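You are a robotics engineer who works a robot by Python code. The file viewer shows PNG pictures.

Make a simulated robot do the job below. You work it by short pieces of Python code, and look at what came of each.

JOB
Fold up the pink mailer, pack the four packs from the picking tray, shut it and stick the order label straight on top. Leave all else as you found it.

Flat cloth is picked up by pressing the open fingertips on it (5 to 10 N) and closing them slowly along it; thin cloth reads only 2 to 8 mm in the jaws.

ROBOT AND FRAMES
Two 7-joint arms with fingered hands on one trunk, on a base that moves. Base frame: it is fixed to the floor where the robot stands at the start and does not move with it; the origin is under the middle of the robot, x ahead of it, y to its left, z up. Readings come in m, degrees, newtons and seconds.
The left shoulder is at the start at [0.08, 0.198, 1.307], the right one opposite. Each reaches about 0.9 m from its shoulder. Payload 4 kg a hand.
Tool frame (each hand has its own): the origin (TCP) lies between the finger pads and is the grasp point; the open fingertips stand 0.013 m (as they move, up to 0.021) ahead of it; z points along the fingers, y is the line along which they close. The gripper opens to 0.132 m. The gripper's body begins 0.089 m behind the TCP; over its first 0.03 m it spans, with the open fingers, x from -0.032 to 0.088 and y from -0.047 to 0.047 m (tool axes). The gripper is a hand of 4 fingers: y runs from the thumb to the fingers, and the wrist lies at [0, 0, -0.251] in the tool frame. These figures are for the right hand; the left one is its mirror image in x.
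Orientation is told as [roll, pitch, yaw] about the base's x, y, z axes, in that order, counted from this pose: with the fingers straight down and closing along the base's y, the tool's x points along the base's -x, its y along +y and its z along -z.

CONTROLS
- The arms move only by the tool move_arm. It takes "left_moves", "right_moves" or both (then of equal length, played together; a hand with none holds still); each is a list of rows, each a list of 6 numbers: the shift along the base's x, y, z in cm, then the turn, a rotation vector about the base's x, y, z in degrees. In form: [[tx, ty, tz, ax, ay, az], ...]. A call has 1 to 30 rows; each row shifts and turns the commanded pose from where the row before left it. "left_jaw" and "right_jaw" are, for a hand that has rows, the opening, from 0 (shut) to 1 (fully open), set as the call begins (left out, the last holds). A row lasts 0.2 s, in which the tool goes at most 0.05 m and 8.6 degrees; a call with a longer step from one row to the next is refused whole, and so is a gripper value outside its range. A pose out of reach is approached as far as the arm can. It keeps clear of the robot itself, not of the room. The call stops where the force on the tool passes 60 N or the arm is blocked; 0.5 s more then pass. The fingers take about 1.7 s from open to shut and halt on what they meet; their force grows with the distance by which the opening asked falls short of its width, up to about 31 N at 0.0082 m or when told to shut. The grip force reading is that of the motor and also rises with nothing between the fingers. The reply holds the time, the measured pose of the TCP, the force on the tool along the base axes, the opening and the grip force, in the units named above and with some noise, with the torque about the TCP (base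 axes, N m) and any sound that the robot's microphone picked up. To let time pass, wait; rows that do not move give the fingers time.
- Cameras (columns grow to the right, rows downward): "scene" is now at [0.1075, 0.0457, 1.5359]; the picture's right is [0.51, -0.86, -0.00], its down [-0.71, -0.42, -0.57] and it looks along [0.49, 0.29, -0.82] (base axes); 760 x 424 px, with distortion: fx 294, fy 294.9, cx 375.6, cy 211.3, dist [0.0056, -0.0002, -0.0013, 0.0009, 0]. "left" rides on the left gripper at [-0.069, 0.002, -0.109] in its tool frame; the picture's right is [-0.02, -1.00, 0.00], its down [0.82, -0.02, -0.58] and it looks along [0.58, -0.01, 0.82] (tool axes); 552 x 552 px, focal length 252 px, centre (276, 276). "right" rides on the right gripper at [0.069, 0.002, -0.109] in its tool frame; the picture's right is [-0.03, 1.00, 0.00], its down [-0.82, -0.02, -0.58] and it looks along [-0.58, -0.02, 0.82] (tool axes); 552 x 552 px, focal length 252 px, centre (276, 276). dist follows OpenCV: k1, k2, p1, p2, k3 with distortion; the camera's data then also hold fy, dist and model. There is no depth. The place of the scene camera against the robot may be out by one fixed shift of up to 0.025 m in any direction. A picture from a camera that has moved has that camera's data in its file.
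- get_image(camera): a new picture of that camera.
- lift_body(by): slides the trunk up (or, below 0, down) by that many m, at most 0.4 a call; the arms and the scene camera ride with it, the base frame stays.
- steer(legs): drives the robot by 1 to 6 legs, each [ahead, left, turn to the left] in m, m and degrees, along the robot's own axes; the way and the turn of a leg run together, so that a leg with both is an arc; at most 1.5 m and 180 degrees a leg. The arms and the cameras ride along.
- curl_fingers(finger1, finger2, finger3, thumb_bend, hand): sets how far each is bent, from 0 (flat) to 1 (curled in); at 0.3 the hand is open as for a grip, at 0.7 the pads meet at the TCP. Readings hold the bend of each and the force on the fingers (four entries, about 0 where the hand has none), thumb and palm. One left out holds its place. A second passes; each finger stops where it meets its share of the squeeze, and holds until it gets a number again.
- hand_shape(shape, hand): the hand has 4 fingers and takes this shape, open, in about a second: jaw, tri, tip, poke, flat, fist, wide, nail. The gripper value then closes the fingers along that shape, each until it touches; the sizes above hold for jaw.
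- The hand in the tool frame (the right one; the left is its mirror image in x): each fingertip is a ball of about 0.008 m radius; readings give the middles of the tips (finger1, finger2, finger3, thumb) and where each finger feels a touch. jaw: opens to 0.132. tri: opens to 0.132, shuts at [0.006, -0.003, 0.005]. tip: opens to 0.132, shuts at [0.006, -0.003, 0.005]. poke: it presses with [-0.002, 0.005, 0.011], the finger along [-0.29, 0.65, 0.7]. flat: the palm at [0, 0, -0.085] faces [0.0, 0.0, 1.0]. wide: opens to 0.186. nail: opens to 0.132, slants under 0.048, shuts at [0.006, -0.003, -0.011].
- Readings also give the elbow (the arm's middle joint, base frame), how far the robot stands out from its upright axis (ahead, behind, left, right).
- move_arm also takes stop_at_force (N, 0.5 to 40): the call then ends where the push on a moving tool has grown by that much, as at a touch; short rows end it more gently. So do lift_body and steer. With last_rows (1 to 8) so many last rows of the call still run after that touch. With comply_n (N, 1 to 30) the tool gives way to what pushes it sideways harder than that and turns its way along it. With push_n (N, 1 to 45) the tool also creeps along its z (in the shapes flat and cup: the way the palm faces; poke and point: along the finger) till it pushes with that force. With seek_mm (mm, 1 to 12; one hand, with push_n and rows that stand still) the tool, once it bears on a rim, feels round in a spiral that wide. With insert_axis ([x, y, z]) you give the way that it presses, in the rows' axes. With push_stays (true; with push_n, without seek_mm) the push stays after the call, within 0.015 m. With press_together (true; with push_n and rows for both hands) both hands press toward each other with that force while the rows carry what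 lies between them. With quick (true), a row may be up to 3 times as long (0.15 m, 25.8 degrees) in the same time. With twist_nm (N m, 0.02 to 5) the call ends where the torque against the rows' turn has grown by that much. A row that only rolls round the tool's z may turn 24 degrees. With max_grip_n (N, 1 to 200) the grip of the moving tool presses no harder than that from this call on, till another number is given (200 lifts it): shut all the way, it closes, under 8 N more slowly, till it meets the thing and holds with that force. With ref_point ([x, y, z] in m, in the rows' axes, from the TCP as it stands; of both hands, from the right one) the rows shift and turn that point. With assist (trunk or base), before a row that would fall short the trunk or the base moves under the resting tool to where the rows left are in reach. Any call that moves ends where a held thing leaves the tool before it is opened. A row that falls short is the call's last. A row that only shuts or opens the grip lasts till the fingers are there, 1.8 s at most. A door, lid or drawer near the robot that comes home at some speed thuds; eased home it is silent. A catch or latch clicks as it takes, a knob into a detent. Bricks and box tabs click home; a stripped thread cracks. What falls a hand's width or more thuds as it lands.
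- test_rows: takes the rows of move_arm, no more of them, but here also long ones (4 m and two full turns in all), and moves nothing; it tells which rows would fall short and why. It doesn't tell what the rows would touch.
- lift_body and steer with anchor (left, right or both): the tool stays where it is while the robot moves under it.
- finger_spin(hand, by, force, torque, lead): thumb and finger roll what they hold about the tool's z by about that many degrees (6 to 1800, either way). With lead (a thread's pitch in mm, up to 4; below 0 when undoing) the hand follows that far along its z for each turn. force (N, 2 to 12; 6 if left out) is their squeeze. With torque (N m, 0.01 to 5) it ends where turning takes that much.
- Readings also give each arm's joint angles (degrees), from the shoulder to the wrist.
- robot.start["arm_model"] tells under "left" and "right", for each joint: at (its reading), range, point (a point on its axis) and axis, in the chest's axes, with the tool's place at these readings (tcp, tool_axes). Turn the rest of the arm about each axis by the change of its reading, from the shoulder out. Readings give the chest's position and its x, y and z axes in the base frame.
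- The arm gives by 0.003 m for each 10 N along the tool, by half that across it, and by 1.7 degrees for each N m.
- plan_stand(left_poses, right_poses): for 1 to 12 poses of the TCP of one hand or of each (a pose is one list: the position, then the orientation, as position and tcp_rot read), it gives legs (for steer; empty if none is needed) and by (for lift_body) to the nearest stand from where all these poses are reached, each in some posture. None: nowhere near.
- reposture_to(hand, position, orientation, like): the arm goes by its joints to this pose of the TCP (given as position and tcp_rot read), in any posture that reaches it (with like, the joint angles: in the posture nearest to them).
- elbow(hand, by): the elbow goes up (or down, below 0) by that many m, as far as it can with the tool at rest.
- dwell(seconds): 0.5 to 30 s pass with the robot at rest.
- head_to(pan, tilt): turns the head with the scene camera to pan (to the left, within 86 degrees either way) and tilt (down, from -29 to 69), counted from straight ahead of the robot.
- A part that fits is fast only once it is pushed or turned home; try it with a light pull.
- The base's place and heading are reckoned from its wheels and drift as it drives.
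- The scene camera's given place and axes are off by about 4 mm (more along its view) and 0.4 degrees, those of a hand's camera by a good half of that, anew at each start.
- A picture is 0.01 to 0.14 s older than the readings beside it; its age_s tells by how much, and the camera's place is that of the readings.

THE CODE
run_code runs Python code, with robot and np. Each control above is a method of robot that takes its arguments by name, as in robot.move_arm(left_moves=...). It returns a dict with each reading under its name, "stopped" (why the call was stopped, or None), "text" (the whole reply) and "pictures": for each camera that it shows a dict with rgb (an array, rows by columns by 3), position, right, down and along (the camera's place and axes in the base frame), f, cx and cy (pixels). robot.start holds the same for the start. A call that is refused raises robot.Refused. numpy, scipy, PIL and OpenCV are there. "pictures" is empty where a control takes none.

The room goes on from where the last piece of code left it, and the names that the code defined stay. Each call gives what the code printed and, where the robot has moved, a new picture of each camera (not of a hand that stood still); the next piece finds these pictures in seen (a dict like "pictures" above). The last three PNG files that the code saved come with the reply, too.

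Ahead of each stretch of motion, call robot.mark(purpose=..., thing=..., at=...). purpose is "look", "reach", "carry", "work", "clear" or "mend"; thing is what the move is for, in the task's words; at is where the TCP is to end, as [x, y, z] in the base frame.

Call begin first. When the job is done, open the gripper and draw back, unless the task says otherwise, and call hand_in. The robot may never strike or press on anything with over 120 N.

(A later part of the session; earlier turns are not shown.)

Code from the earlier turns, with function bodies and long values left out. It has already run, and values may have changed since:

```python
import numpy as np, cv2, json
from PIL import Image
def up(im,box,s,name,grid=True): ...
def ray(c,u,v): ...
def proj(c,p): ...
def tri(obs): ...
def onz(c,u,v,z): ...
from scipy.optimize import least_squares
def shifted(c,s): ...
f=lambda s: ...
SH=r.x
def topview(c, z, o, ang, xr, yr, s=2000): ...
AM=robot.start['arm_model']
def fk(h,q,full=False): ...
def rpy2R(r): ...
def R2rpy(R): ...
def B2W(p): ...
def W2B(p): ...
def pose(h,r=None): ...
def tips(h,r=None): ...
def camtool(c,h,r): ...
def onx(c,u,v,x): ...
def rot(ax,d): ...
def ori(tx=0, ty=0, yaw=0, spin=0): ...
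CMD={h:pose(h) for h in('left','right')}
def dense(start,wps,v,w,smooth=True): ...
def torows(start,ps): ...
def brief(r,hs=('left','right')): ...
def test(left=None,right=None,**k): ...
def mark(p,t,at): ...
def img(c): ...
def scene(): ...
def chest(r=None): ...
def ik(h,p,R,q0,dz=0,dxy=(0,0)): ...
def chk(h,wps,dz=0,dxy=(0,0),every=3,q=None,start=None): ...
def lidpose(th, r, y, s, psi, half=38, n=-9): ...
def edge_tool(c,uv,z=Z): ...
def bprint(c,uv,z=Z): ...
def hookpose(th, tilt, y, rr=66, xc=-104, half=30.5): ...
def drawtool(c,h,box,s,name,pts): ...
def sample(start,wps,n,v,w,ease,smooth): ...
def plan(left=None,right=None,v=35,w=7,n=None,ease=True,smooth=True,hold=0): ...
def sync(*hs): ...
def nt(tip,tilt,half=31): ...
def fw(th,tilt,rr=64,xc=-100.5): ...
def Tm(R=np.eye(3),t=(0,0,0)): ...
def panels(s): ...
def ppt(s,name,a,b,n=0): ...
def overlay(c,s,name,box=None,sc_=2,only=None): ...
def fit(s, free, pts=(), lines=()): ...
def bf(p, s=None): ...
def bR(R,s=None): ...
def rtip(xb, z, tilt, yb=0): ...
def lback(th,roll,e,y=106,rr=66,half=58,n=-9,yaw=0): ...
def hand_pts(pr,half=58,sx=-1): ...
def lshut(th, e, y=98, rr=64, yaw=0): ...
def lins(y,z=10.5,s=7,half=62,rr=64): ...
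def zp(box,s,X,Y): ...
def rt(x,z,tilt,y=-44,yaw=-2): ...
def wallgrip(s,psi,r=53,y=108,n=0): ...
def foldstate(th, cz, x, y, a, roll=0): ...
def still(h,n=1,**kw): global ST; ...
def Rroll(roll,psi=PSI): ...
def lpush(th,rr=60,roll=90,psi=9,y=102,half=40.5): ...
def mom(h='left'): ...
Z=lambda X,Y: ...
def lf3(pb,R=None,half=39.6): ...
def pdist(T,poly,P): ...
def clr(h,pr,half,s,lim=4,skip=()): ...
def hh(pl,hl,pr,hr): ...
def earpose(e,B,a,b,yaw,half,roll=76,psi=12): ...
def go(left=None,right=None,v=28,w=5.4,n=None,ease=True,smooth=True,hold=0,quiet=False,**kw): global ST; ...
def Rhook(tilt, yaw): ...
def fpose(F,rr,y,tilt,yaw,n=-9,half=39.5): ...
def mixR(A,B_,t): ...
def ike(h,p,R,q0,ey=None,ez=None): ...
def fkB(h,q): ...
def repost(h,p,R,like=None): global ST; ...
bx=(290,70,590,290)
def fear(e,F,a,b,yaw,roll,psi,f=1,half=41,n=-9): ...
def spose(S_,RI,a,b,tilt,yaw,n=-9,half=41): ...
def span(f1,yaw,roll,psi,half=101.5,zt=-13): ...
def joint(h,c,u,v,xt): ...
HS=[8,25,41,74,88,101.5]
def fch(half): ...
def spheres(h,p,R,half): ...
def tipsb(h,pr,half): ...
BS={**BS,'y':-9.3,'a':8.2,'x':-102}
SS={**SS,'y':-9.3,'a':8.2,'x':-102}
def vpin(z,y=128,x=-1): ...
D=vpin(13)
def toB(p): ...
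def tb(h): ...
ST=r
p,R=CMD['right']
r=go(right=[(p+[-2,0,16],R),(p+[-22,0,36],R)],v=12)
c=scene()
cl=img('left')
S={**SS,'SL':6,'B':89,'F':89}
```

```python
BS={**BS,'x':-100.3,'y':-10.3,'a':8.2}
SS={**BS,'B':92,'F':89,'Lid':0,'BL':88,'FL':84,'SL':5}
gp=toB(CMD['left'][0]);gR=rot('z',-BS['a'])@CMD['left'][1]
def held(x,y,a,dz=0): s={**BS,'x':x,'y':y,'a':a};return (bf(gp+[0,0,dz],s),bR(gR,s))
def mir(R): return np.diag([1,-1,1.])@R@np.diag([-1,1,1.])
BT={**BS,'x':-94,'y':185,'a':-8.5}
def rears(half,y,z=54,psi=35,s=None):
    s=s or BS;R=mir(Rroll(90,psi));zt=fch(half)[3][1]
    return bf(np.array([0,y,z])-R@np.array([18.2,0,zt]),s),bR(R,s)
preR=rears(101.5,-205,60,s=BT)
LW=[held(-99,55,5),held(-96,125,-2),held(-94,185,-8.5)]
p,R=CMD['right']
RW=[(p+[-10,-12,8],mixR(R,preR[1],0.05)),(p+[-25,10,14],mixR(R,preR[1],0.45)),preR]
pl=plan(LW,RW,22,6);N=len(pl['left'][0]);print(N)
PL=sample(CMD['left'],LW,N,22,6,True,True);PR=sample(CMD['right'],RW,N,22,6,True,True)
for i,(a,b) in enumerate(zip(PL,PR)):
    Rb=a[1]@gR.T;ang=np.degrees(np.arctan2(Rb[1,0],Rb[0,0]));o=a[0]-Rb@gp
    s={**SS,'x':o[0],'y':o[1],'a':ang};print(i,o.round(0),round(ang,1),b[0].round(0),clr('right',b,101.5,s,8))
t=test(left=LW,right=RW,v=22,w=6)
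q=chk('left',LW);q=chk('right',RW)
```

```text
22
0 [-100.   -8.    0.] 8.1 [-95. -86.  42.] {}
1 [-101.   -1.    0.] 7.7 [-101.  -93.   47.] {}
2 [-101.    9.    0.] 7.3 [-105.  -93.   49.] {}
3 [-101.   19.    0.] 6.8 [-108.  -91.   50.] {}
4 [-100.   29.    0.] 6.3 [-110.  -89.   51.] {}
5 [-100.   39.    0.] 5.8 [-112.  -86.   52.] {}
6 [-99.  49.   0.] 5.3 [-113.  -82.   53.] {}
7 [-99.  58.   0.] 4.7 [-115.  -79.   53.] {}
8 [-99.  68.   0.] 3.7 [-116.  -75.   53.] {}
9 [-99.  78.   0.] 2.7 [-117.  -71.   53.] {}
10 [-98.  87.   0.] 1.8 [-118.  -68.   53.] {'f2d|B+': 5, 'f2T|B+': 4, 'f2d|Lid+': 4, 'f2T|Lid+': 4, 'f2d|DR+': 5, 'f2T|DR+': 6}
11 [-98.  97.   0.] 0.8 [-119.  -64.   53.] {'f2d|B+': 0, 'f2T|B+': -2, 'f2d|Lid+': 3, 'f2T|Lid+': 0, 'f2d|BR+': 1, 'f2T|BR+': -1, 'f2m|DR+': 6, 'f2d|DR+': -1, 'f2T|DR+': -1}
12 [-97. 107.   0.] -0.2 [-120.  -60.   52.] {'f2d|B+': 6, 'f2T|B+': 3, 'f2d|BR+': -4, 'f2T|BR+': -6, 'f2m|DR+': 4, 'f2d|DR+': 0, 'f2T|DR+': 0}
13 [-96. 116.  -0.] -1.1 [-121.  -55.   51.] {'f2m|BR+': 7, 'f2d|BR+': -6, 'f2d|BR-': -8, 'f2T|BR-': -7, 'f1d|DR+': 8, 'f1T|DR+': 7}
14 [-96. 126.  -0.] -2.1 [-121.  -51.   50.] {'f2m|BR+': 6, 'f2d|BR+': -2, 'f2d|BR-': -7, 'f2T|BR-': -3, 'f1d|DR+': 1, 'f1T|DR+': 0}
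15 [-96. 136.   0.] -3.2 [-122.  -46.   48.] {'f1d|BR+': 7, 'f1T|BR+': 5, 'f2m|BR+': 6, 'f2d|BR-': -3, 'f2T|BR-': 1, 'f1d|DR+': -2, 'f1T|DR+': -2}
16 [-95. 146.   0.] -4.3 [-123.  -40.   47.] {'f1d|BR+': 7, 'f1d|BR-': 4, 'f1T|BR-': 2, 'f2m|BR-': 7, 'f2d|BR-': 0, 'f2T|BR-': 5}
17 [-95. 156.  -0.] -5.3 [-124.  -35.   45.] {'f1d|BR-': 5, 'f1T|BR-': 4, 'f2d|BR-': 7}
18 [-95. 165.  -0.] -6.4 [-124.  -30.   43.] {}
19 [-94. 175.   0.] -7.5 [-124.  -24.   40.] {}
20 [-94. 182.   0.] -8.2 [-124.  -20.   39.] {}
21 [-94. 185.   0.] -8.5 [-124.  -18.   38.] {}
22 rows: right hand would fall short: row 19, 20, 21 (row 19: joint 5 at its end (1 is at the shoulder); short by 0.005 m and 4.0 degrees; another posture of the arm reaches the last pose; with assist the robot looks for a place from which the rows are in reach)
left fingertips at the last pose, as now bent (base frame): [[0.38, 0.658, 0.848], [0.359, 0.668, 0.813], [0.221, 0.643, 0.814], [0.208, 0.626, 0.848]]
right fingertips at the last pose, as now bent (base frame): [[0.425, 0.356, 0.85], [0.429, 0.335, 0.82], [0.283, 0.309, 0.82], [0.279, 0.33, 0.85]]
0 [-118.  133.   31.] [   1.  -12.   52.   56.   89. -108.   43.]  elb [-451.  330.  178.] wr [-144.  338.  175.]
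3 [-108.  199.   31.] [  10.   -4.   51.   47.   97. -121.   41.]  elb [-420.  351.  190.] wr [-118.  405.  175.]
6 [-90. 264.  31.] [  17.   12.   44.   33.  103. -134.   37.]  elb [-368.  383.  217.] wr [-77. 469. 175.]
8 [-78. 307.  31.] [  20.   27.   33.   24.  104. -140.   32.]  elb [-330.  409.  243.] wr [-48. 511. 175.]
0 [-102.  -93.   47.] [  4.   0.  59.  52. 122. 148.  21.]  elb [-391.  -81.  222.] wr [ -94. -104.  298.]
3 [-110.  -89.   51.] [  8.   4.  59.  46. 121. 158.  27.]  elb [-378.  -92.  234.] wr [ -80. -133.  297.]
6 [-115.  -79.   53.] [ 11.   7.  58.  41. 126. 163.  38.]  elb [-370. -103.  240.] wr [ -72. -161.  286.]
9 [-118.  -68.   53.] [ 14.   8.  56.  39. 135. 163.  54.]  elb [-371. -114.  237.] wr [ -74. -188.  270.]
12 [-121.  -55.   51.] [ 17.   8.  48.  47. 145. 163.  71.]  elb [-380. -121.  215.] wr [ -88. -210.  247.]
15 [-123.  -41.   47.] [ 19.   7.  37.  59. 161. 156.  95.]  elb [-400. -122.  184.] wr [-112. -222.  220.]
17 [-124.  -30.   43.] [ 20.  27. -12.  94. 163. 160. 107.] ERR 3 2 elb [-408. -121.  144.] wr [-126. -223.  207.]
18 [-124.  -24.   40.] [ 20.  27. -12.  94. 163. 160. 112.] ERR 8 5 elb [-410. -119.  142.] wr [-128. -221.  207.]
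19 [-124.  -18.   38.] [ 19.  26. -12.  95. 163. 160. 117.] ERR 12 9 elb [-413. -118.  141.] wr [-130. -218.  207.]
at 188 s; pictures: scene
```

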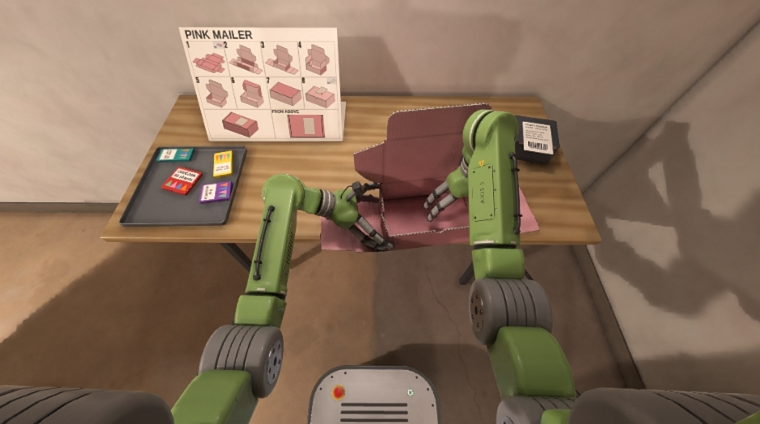

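```python
print(np.array(AM['right']['range']).T)
for h in('left','right'): print(h,np.round(AM[h]['axis'],2).tolist(),np.round(AM[h]['at'],0))
rng=np.random.default_rng(0)
def postures(h,p,R,N=25):
    lo,hi=np.array(AM[h]['range']).T;out=[]
    for i in range(N):
        q,ep,er,pts=ik(h,p,R,rng.uniform(lo,hi))
        if ep<1 and er<0.5 and not any(np.abs(q-o[0]).max()<15 for o in out): out.append((q,pts[3],pts[5]))
    for q,e,w in out: print(q.round(0),'elb',e.round(0),'wr',w.round(0))
    return out
print(preR[0],preR[1].round(2));o=postures('right',*preR)
```

```text
[[-107.  -66.  -26.    2. -164. -164. -172.]
 [ 107.  124.   95.  147.  164.  164.  172.]]
left [[-0.0, -0.0, 1.0], [0.44, -0.9, 0.0], [0.44, -0.9, 0.0], [0.44, -0.9, 0.0], [-0.8, -0.39, -0.46], [-0.62, -0.61, 0.5], [-0.0, -0.0, 1.0]] [  26.  -37.   95.   59.   72. -161.  135.]
right [[0.0, 0.0, -1.0], [0.45, -0.89, 0.0], [0.45, -0.89, 0.0], [0.45, -0.89, 0.0], [0.79, 0.4, 0.47], [0.64, 0.58, -0.5], [0.0, 0.0, -1.0]] [-27. -11.  79.  50. 106. 164.  42.]
[-124.3304  -17.9457   37.9217] [[ 0.08  0.99  0.12]
 [ 0.57 -0.15  0.81]
 [ 0.82 -0.   -0.57]]
[  21.  -13.   88.    3.   91. -115.   22.] elb [-428. -116.  276.] wr [-155. -222.  182.]
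[  21.    4.   25.   75.  109. -138.   56.] elb [-440. -112.  148.] wr [-155. -222.  182.]
[  21.   -3.   41.   62.  106. -134.   51.] elb [-441. -111.  167.] wr [-155. -222.  182.]
at 188 s; pictures: none, as the robot has not moved
```

```python
def ikp(h,p,qref,fix):
    c,A=chest();T=A.T@(B2W(p)-c);qref=np.array(qref,float);fr=[i for i in range(7) if i not in fix]
    lo,hi=np.array(AM[h]['range']).T
    def f(x):
        q=qref.copy();q[fr]=x;t,a=fk(h,q);return np.r_[(t-T)*1000,(x-qref[fr])*0.3]
    s=least_squares(f,np.clip(qref[fr],lo[fr]+4.1,hi[fr]-4.1),bounds=(lo[fr]+4,hi[fr]-4));q=qref.copy();q[fr]=s.x;return q
q0=np.array(ST['right_joint angles'],float)
preR=rears(101.5,-215,66,s=BT)
qf,_,_,_=ik('right',*preR,[21,-3,41,62,106,-134,51]);print(qf.round(0))
ts=np.linspace(0,1,13)[1:-1]
PP=np.array([CMD['right'][0],[-100,-110,62],[-105,-135,85],[-110,-130,95],[-118,-95,80],preR[0]])
RW=[];QQ=[]
for t in ts:
    p=np.array([np.interp(t,np.linspace(0,1,len(PP)),PP[:,k]) for k in range(3)])
    q=ikp('right',p,q0+(qf-q0)*t,(4,5,6));pr=fkB('right',q);RW.append(pr);QQ.append(q)
    c_,A_=chest();pts=[W2B(c_+A_@x) for x in fk('right',q,True)[2]]
    print(round(t,2),q.round(0),pr[0].round(0),pr[1][:,2].round(2),'elb',pts[3].round(0),'wr',pts[5].round(0))
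RW.append(preR)
pl=plan(None,RW,35,8);print(len(pl['right'][0]))
t=robot.test_rows(right_moves=pl['right'][0][:30]);print(t['text'])
```

```text
[  22.   -3.   42.   61.  108. -137.   52.]
0.08 [ -6. -18.  65.  65. 122. 120.  25.] [-94. -93.  48.] [ 0.27 -0.26 -0.93] elb [-457.  -58.  198.] wr [-163.  -28.  281.]
0.17 [-11. -31.  63.  78. 121.  97.  27.] [ -97. -105.   58.] [ 0.52 -0.4  -0.75] elb [-523.  -62.  178.] wr [-229.   -6.  247.]
0.25 [-12. -40.  57.  87. 120.  73.  30.] [-100. -117.   67.] [ 0.72 -0.43 -0.55] elb [-579.  -73.  167.] wr [-281.   -9.  205.]
0.33 [ -9. -45.  50.  92. 118.  50.  32.] [-102. -127.   77.] [ 0.85 -0.38 -0.36] elb [-620.  -78.  163.] wr [-316.  -31.  166.]
0.42 [ -2. -47.  46.  93. 117.  27.  35.] [-104. -135.   85.] [ 0.94 -0.3  -0.2 ] elb [-645.  -71.  163.] wr [-339.  -61.  134.]
0.5 [  7. -47.  43.  91. 116.   3.  37.] [-106. -133.   90.] [ 0.98 -0.16 -0.08] elb [-654.  -56.  161.] wr [-353.  -92.  109.]
0.58 [ 17. -45.  41.  89. 114. -20.  40.] [-108. -131.   94.] [ 1.   -0.01  0.01] elb [-647.  -39.  158.] wr [-360. -127.   92.]
0.67 [ 26. -42.  41.  85. 113. -43.  42.] [-112. -118.   90.] [0.98 0.18 0.03] elb [-627.  -32.  153.] wr [-359. -163.   82.]
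0.75 [ 33. -37.  41.  80. 112. -67.  45.] [-115. -104.   83.] [0.92 0.4  0.  ] elb [-597.  -40.  147.] wr [-345. -204.   83.]
0.83 [ 36. -29.  43.  74. 110. -90.  47.] [-118.  -84.   74.] [ 0.76  0.64 -0.11] elb [-557.  -66.  145.] wr [-310. -243.  101.]
0.92 [  32.  -17.   44.   67.  109. -113.   50.] [-122.  -56.   59.] [ 0.48  0.82 -0.31] elb [-504.  -99.  152.] wr [-243. -261.  137.]
34
right hand would fall short: row 17, 18, 19, 20, 21, 22, 23, 24, 25, 26, 27, 28, 29, 30 (row 17: the arm would meet the robot's body; short by 0.003 m and 8.0 degrees; another posture of the arm reaches the last pose; with assist the robot looks for a place from which the rows are in reach)
right fingertips at the last pose, as now bent (base frame): [[0.442, 0.302, 0.862], [0.437, 0.288, 0.829], [0.291, 0.309, 0.843], [0.296, 0.322, 0.877]]
at 188 s; pictures: scene
```

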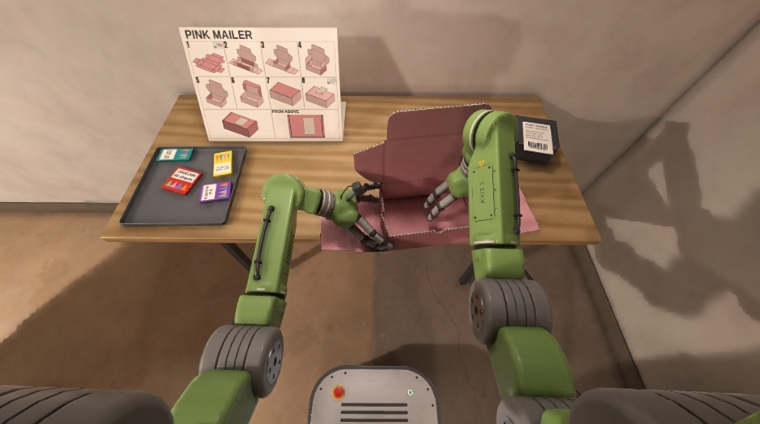

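```python
p,R=CMD['right']
RW=[(p+[-14,-25,14],R),(p+[-22,-45,30],R)]
pl=plan(LW,RW,18,5);N=len(pl['left'][0]);print(N)
PL=sample(CMD['left'],LW,N,18,5,True,True);PR=sample(CMD['right'],RW,N,18,5,True,True)
bad=False
for i,(a,b) in enumerate(zip(PL,PR)):
    Rb=a[1]@gR.T;ang=np.degrees(np.arctan2(Rb[1,0],Rb[0,0]));o=a[0]-Rb@gp
    s={**SS,'x':o[0],'y':o[1],'a':ang};cc=clr('right',b,74,s,8);bad|=bool(cc)
    if cc: print(i,o.round(0),round(ang,1),b[0].round(0),cc)
t=test(left=LW,right=RW,v=18,w=5)
if not bad and 'every row' in t['text']:
    mark('carry','pink mailer',LW[-1][0])
    r=go(left=LW,right=RW,v=18,w=5)
    BS={**BT};SS={**SS,'x':BT['x'],'y':BT['y'],'a':BT['a']};tb('left')
    c=scene();cl=img('left');bx=(205,70,505,290)
    overlay(c,SS,'a.png',bx,5);overlay(cl,SS,'c.png',None,2)
```

```text
14
14 rows: every row is in reach
left fingertips at the last pose, as now bent (base frame): [[0.38, 0.658, 0.848], [0.359, 0.667, 0.813], [0.221, 0.642, 0.814], [0.208, 0.626, 0.848]]
right fingertips at the last pose, as now bent (base frame): [[0.349, 0.285, 0.864], [0.381, 0.302, 0.864], [0.451, 0.172, 0.863], [0.419, 0.155, 0.863]]
t 189.6 stopped: stopped in row 5 (left hand): the held thing left the tool; the commanded pose is now the measured one
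  left p [-114.7  146.2   32. ] z [ 0.09 -0.82 -0.57] y [ 0.99  0.11 -0.01] F [-0.3 -0.3  1.7] M [-0.02  0.05  0.  ] gap 0.1562 ff [0.0, 0.1, 1.1, 0.0, 0.1, 0.0] q [3.4, -10.8, 52.7, 54.1, 91.2, -110.8, 43.0]
  right p [-96.1 -91.3  42.5] z [ 0.01  0.   -1.  ] y [-0.16  0.99  0.  ] F [-0.3  0.3  0.3] M [-0.02 -0.02  0.01] gap 0.1318 ff [0.0, 0.0, 0.0, 0.1, 0.0, 0.0] q [3.0, -1.1, 58.0, 54.9, 122.4, 144.8, 20.0]
  > left_touch: [-, -, [0.0235, -0.0401, 0.0187], -]
  > left joints allow a turn about the tool's z of: [220.0, -150.0]
  > right joints allow a turn about the tool's z of: [160.0, -210.0]
  > stops so far: 1
  > stopped in row 5 (left hand): the held thing left the tool; the commanded pose is now the measured one
  f1 [ 71.1 -27.1  47.7] None
  f2 [ 23.3 -28.2  11.3] None
  f3 [-52.  -49.1  12.1] [-53.1 -53.9   2.3]
  th [-94.8 -72.3  49.1] None
at 190 s; pictures: scene, right, left, a.png, c.png
```

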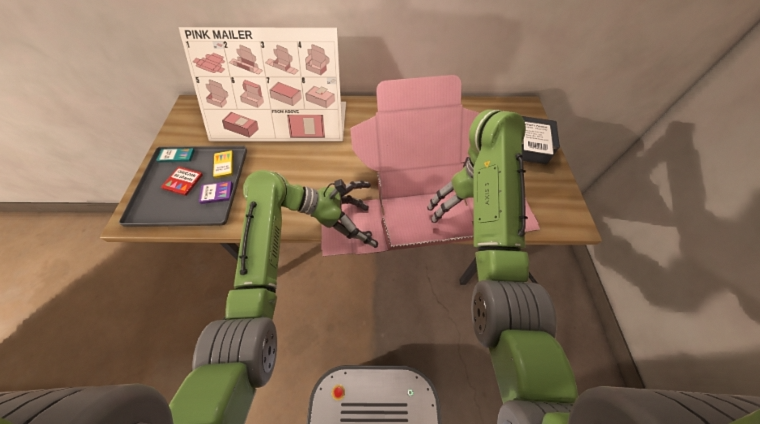

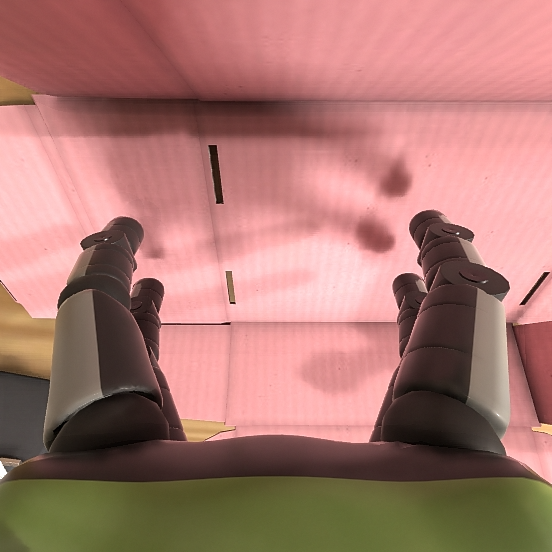

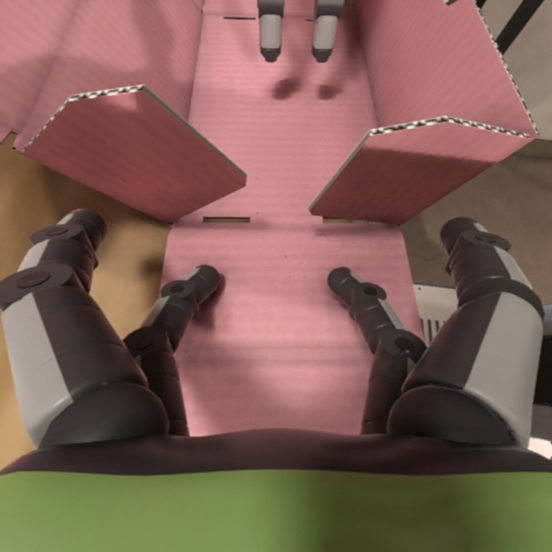

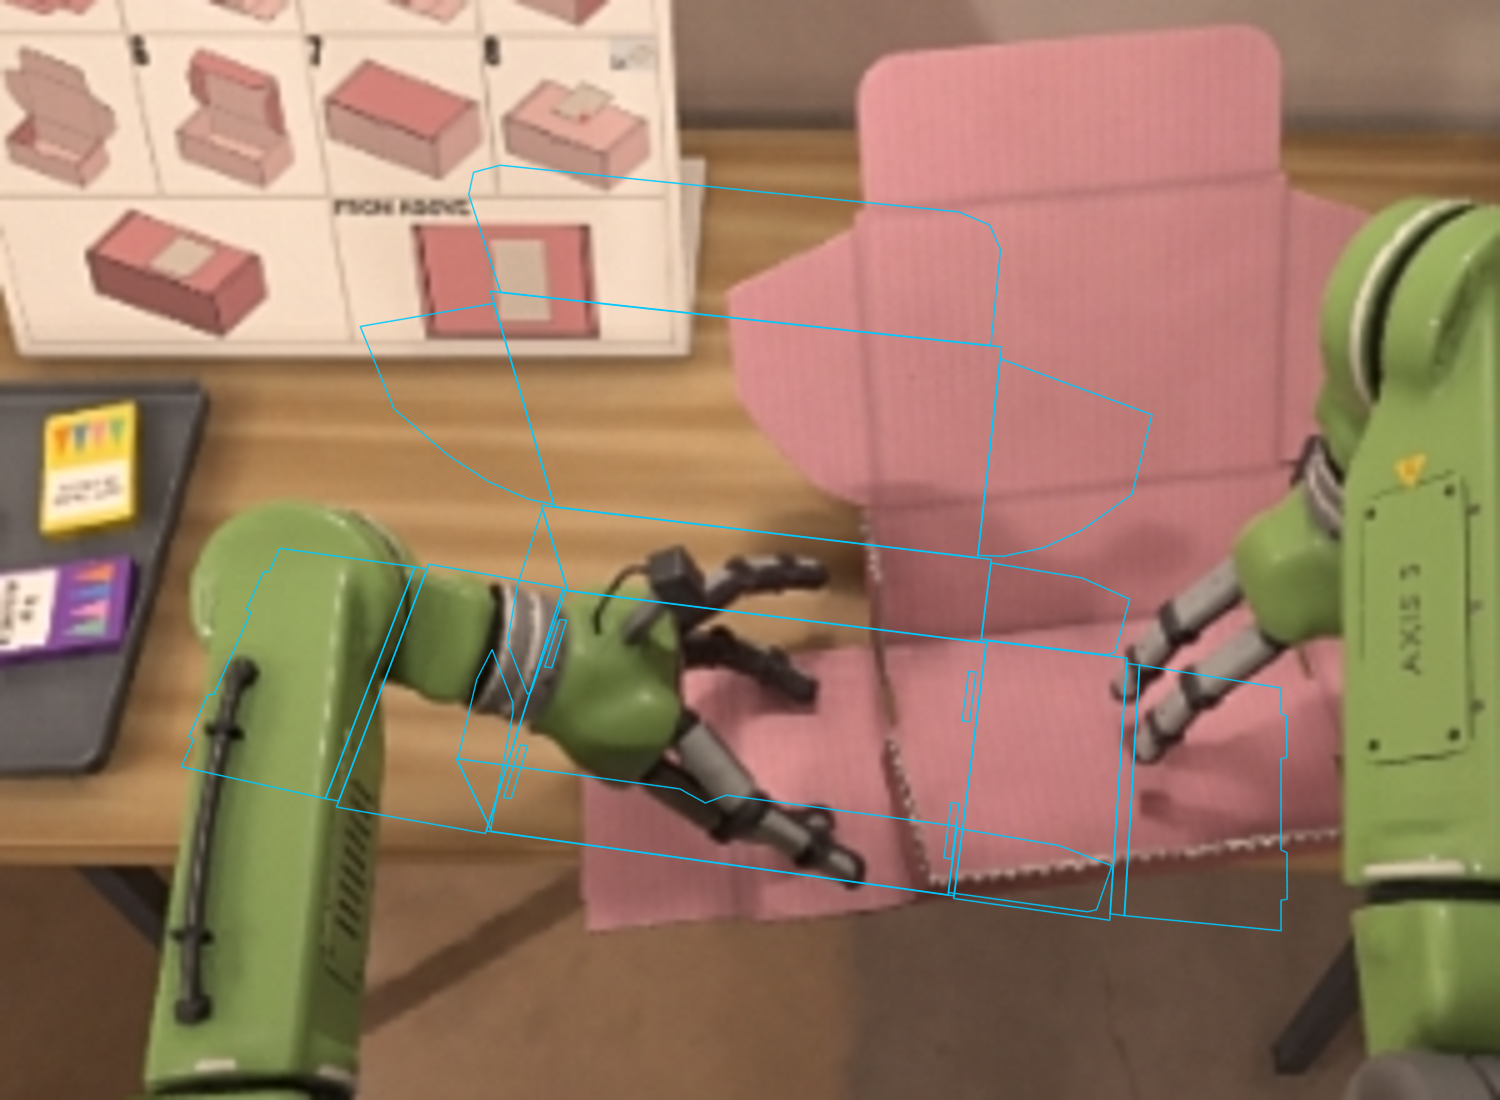

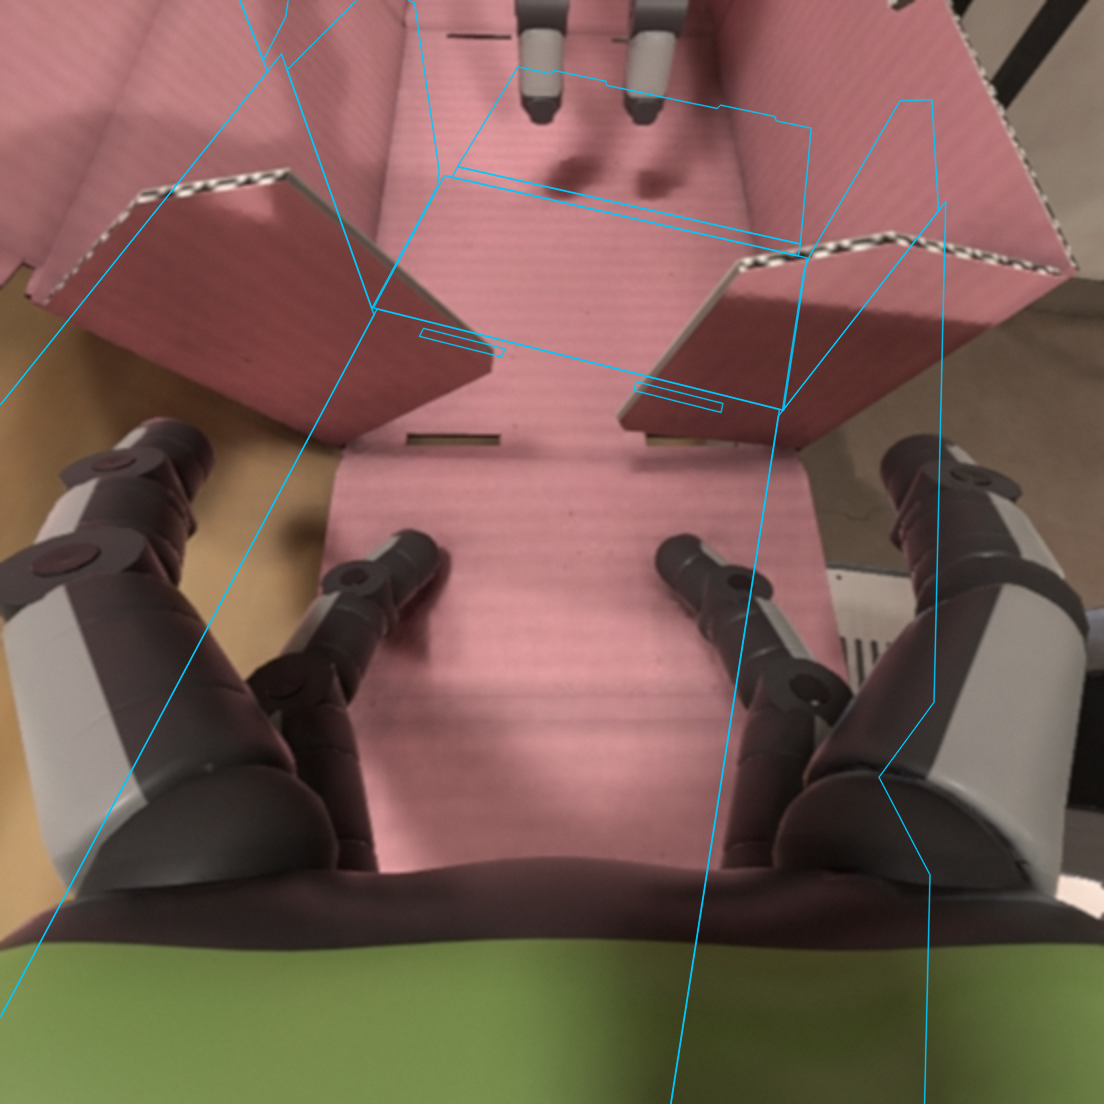

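```python
cs=img('scene');cl=img('left');cr=img('right')
Image.fromarray(cs['rgb']).resize((1520,848),Image.BICUBIC).save('s.png')
Image.fromarray(cl['rgb']).resize((900,900),Image.BICUBIC).save('l.png')
Image.fromarray(cr['rgb']).resize((900,900),Image.BICUBIC).save('r.png')
print(W2B(np.array(cs['position'])))
```

```text
[-518.5122  130.2415  670.1   ]
at 190 s; pictures: s.png, l.png, r.png
```

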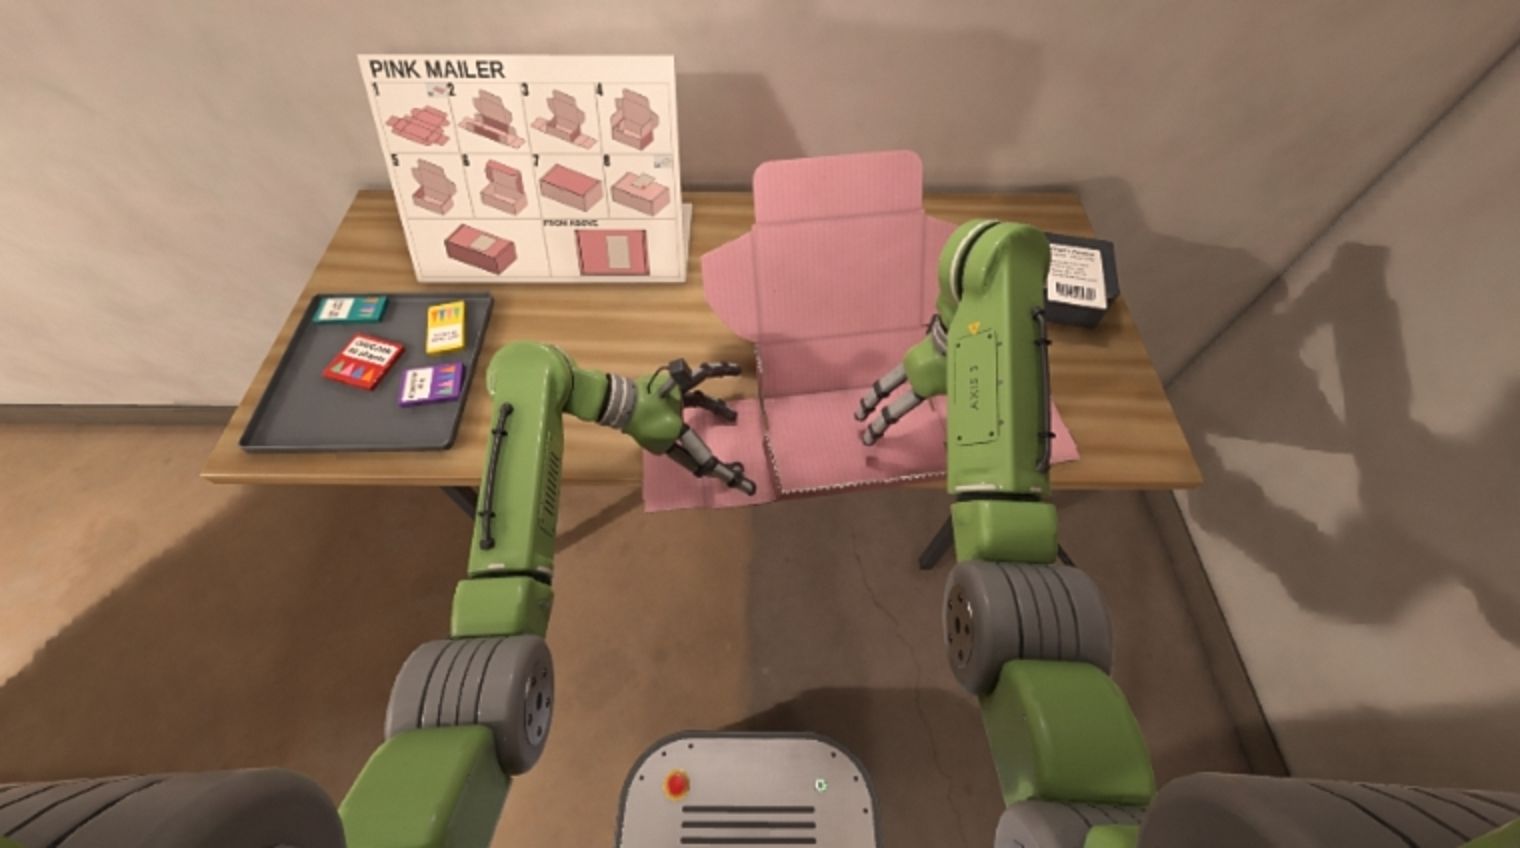

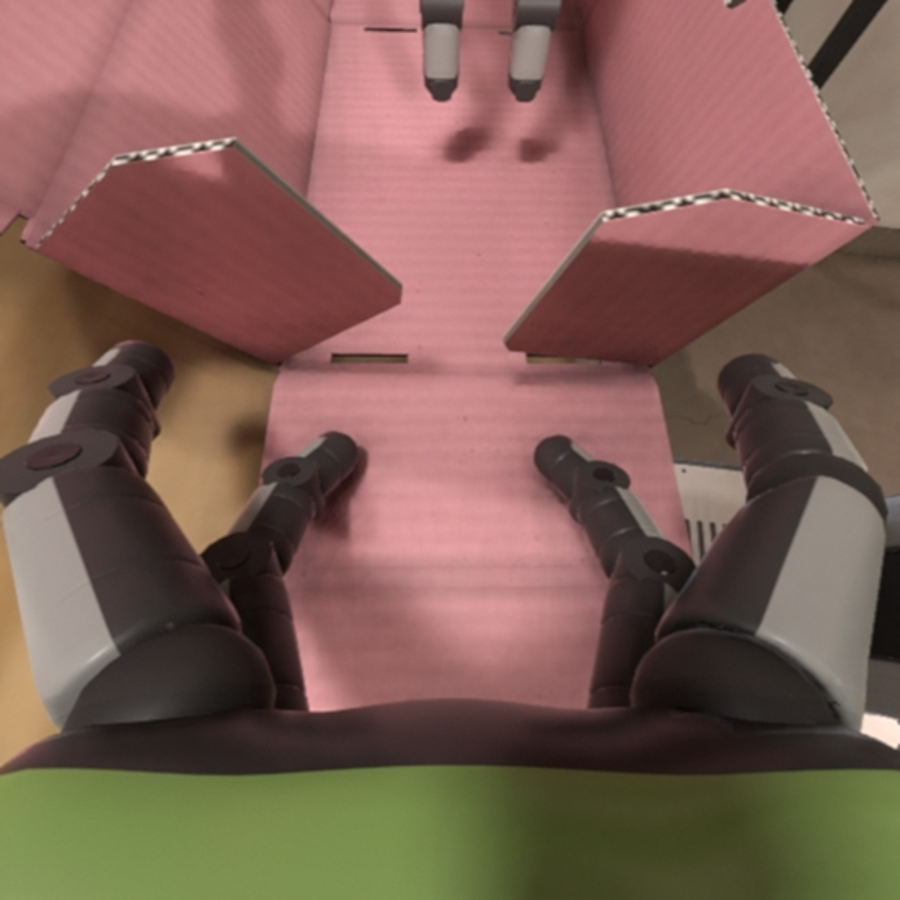

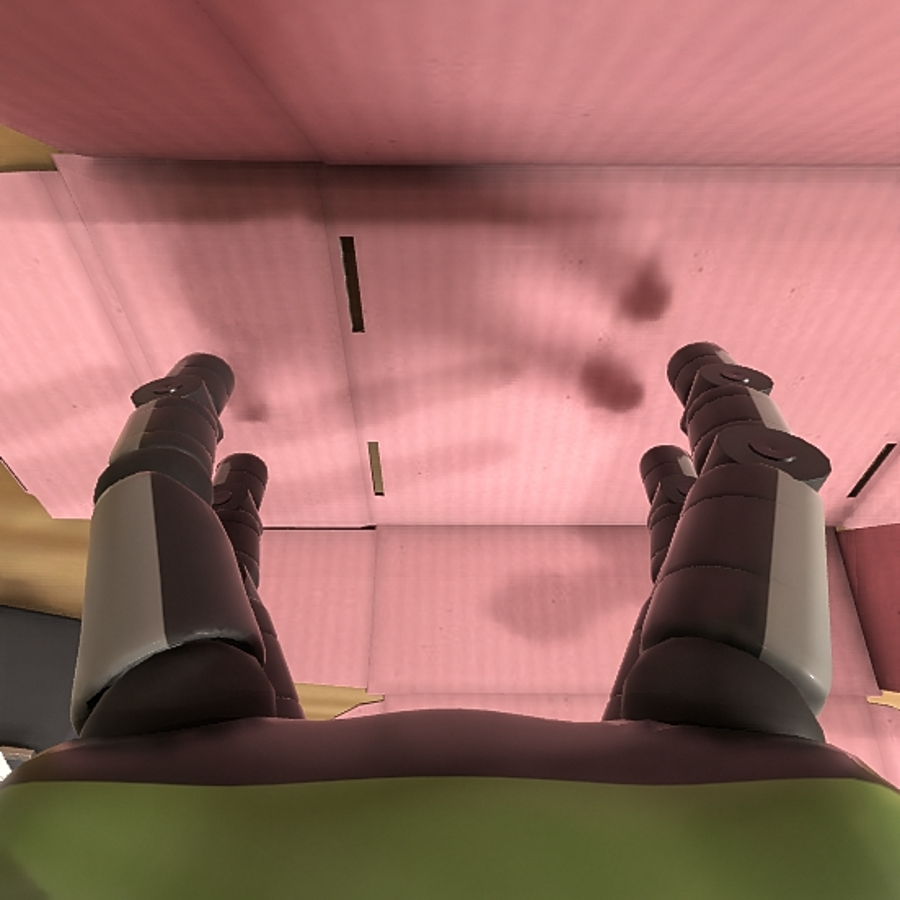

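```python
k=552/900
P=lambda X,Y:(X*k-0.5*(1-k),Y*k-0.5*(1-k))
s={'x':-100,'y':-10,'a':7,'B':52,'F':71,'BL':88,'FL':84,'SL':5,'Lid':0,'Tk':3}
pts=[(cl,P(331,358),'bottom',(57,115,1)),(cl,P(408,358),'bottom',(25,115,1)),(cl,P(527,358),'bottom',(-25,115,1)),(cl,P(364,29),'bottom',(57,-115,1)),(cl,P(416,30),'bottom',(25,-115,1)),
(cr,P(347,237),'bottom',(-57,-115,1)),(cr,P(358,332),'bottom',(-25,-115,1)),(cr,P(373,442),'bottom',(25,-115,1)),(cr,P(379,495),'bottom',(57,-115,1)),(cr,P(892,444),'bottom',(25,115,1)),(cr,P(852,496),'bottom',(57,115,1)),
(cl,P(114,161),'BL',(71.5,47)),(cl,P(236,143),'BL',(58,73)),(cl,P(724,194),'FL',(-71.5,47)),(cl,P(604,217),'FL',(-58,73)),(cl,P(876,219),'F',(-77,117.5)),(cl,P(34,245),'B',(78,117.5))]
BS=fit(s,['x','y','a','B','F','BL','FL'],pts)
sc=shifted(cs,SH)
bx=(290,50,590,290)
overlay(sc,BS,'o.png',bx,4)
overlay(cl,BS,'ol.png',None,1.6)
overlay(cr,BS,'or.png',None,1.6)
tb('left');tb('right');brief(ST)
```

```text
{'x': -100.5, 'y': -11.4, 'a': 8.4, 'B': 52.5, 'F': 71.9, 'BL': 88.6, 'FL': 84.8, 'SL': 5, 'Lid': 0, 'Tk': 3} res [ 0.4  1.3  0.5  1.3  0.5  1.4 -0.5  1.8  0.   2.  -3.  -1.3 -1.4 -0.8 -0.9 -0.5  0.2  0.1 -0.2 -3.2 -0.7 -1.8  0.2  1.   0.8 -0.4  3.  -0.5 -2.5
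  0.2 -0.6 -1.2 -6.5 -0.5]
  f1 [ 95.3 146.8  47.7] None
  f2 [ 49.2 159.6  11.3] None
  f3 [-28.9 161.5  12.1] [-31.3 157.2   2.3]
  th [-76.6 151.7  49.1] None
  f1 [-27.8  -5.3  38.1] None
  f2 [ 9.3 -4.6 38.4] None
  f3 [  12.3 -153.3   36.1] None
  th [ -25.8 -153.9   36.5] None
t 189.6 stopped: stopped in row 5 (left hand): the held thing left the tool; the commanded pose is now the measured one
  left p [-114.7  146.2   32. ] z [ 0.09 -0.82 -0.57] y [ 0.99  0.11 -0.01] F [-0.3 -0.3  1.7] M [-0.02  0.05  0.  ] gap 0.1562 ff [0.0, 0.1, 1.1, 0.0, 0.1, 0.0] q [3.4, -10.8, 52.7, 54.1, 91.2, -110.8, 43.0]
  right p [-96.1 -91.3  42.5] z [ 0.01  0.   -1.  ] y [-0.16  0.99  0.  ] F [-0.3  0.3  0.3] M [-0.02 -0.02  0.01] gap 0.1318 ff [0.0, 0.0, 0.0, 0.1, 0.0, 0.0] q [3.0, -1.1, 58.0, 54.9, 122.4, 144.8, 20.0]
  > left_touch: [-, -, [0.0235, -0.0401, 0.0187], -]
  > left joints allow a turn about the tool's z of: [220.0, -150.0]
  > right joints allow a turn about the tool's z of: [160.0, -210.0]
  > stops so far: 1
  > stopped in row 5 (left hand): the held thing left the tool; the commanded pose is now the measured one
at 190 s; pictures: o.png, ol.png, or.png
```

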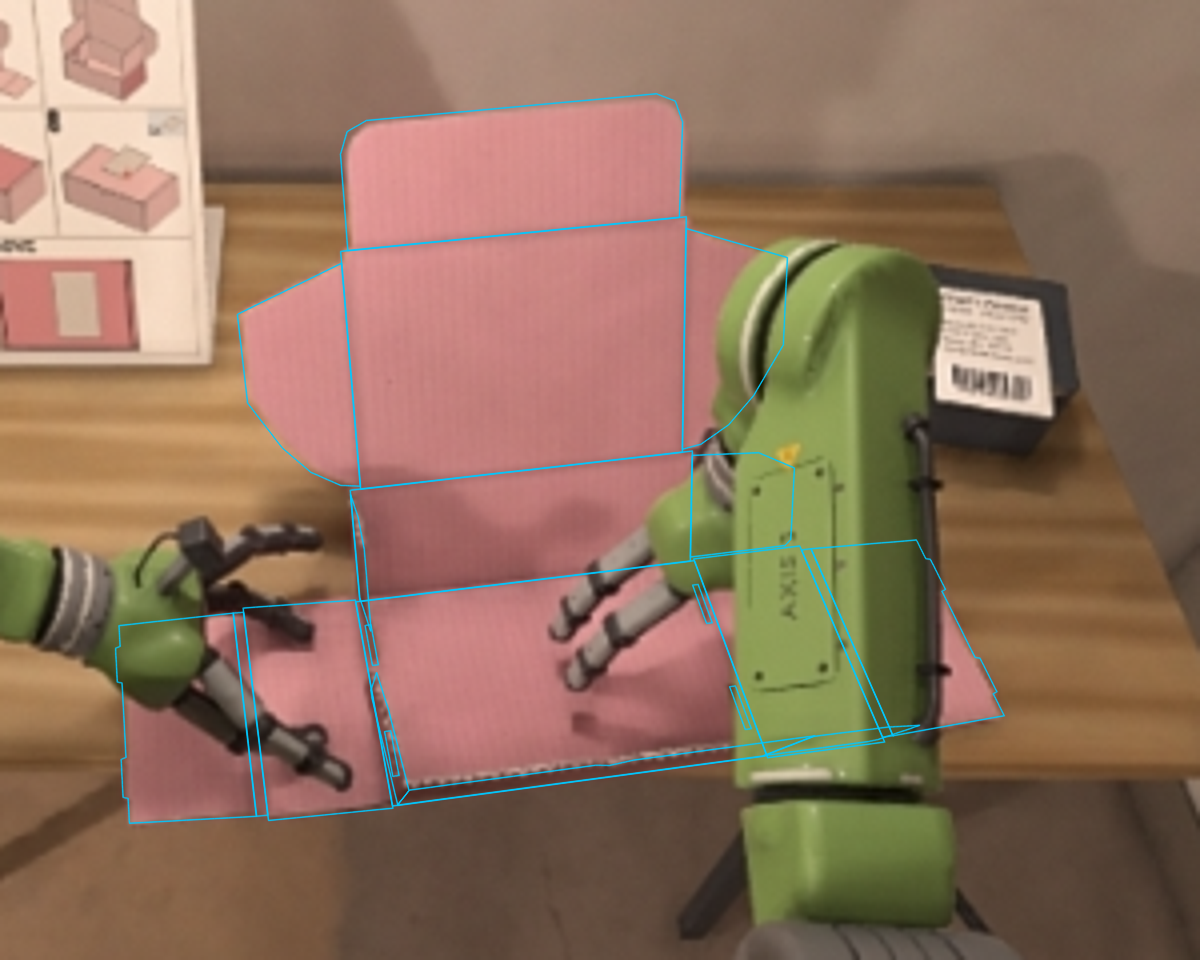

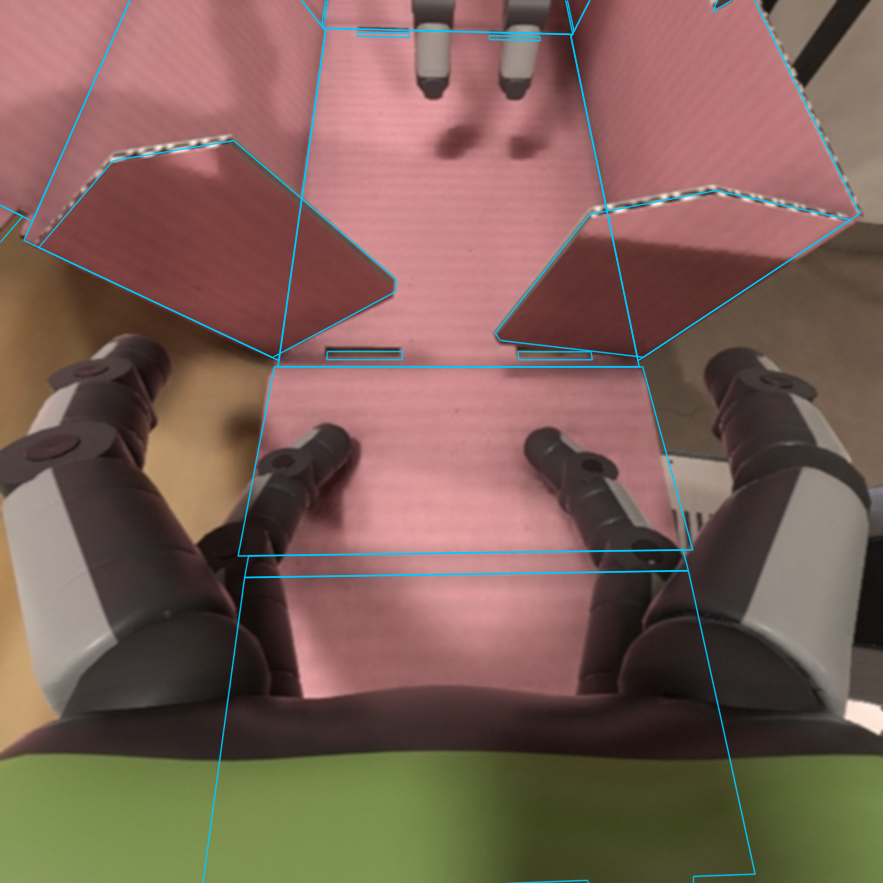

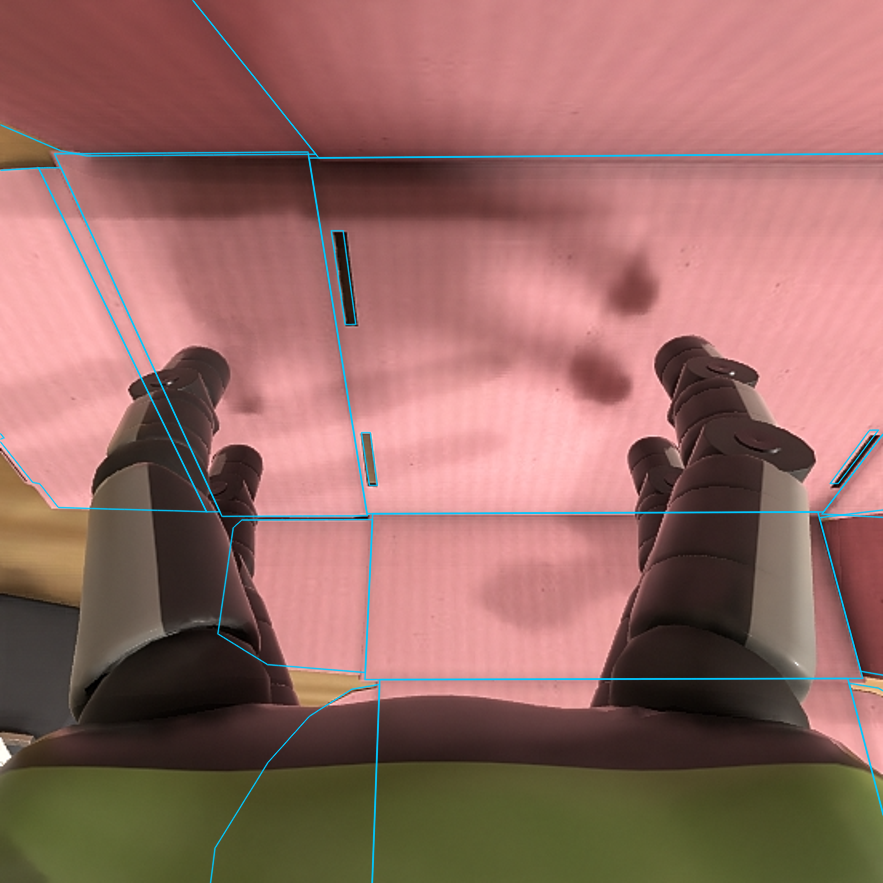

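```python
print(ST['text'])
print(HS)
print(AM['right']['range'],AM['left']['range'])
print(AM['right']['axis'],AM['right']['at'])
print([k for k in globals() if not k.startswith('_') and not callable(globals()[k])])
```

```text
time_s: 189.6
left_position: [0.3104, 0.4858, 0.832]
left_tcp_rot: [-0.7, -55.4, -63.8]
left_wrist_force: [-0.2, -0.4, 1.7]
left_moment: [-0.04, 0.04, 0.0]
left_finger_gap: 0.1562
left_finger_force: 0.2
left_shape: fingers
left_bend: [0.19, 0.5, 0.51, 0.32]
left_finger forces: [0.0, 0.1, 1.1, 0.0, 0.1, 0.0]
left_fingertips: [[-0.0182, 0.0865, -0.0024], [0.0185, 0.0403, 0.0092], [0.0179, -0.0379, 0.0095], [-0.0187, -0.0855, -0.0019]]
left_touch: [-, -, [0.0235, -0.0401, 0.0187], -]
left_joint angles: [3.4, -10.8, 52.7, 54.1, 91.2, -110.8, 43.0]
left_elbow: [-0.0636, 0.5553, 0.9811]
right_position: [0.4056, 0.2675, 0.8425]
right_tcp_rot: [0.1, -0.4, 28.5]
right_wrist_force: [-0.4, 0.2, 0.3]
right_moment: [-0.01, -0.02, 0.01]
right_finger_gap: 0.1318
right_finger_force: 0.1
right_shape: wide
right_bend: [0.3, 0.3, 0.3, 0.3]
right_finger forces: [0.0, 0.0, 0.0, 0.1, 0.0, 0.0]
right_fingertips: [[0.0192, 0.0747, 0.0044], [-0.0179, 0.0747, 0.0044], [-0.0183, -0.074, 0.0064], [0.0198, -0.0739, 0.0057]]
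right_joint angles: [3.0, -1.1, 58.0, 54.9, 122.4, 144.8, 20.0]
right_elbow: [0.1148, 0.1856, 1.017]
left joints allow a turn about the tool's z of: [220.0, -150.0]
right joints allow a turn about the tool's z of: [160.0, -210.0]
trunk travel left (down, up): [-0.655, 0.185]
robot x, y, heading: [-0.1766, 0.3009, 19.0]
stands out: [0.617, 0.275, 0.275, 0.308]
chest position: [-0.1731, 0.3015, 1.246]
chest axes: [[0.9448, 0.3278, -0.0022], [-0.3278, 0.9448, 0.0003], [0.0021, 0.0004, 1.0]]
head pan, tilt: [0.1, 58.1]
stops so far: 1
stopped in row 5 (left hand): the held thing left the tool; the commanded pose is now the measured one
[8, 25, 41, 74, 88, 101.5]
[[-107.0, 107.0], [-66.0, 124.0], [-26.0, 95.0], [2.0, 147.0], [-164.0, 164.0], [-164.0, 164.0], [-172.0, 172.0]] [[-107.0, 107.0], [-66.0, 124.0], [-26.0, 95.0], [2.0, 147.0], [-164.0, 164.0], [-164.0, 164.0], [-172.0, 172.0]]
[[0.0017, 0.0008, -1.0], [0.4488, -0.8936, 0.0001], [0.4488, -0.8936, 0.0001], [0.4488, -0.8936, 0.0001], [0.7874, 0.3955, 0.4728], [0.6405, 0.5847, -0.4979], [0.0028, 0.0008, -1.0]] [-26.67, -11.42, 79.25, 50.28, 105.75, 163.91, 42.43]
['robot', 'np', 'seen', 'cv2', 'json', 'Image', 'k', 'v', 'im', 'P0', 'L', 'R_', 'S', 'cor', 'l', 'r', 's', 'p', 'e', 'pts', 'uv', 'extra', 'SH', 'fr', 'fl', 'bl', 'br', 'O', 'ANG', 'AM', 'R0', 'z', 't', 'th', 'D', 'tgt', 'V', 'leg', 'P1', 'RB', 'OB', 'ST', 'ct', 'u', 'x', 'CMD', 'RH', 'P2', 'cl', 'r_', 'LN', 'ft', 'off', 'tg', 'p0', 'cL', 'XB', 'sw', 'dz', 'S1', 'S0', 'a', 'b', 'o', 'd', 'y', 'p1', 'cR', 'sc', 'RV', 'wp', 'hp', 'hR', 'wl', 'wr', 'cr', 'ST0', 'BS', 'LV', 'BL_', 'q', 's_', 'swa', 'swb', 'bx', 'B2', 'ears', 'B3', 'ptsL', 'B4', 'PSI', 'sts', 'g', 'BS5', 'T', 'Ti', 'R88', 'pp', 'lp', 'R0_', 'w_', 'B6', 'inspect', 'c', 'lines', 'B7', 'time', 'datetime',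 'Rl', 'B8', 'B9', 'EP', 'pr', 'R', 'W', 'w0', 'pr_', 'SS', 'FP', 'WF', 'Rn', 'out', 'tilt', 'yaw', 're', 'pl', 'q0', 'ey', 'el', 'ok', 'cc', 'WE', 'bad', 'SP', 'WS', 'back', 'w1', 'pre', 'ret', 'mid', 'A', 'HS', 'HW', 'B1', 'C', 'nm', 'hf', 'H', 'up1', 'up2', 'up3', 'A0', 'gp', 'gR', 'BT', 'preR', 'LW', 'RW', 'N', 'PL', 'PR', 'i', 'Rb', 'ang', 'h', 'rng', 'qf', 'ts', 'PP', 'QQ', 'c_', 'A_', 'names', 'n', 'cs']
at 190 s; pictures: none, as the robot has not moved
```

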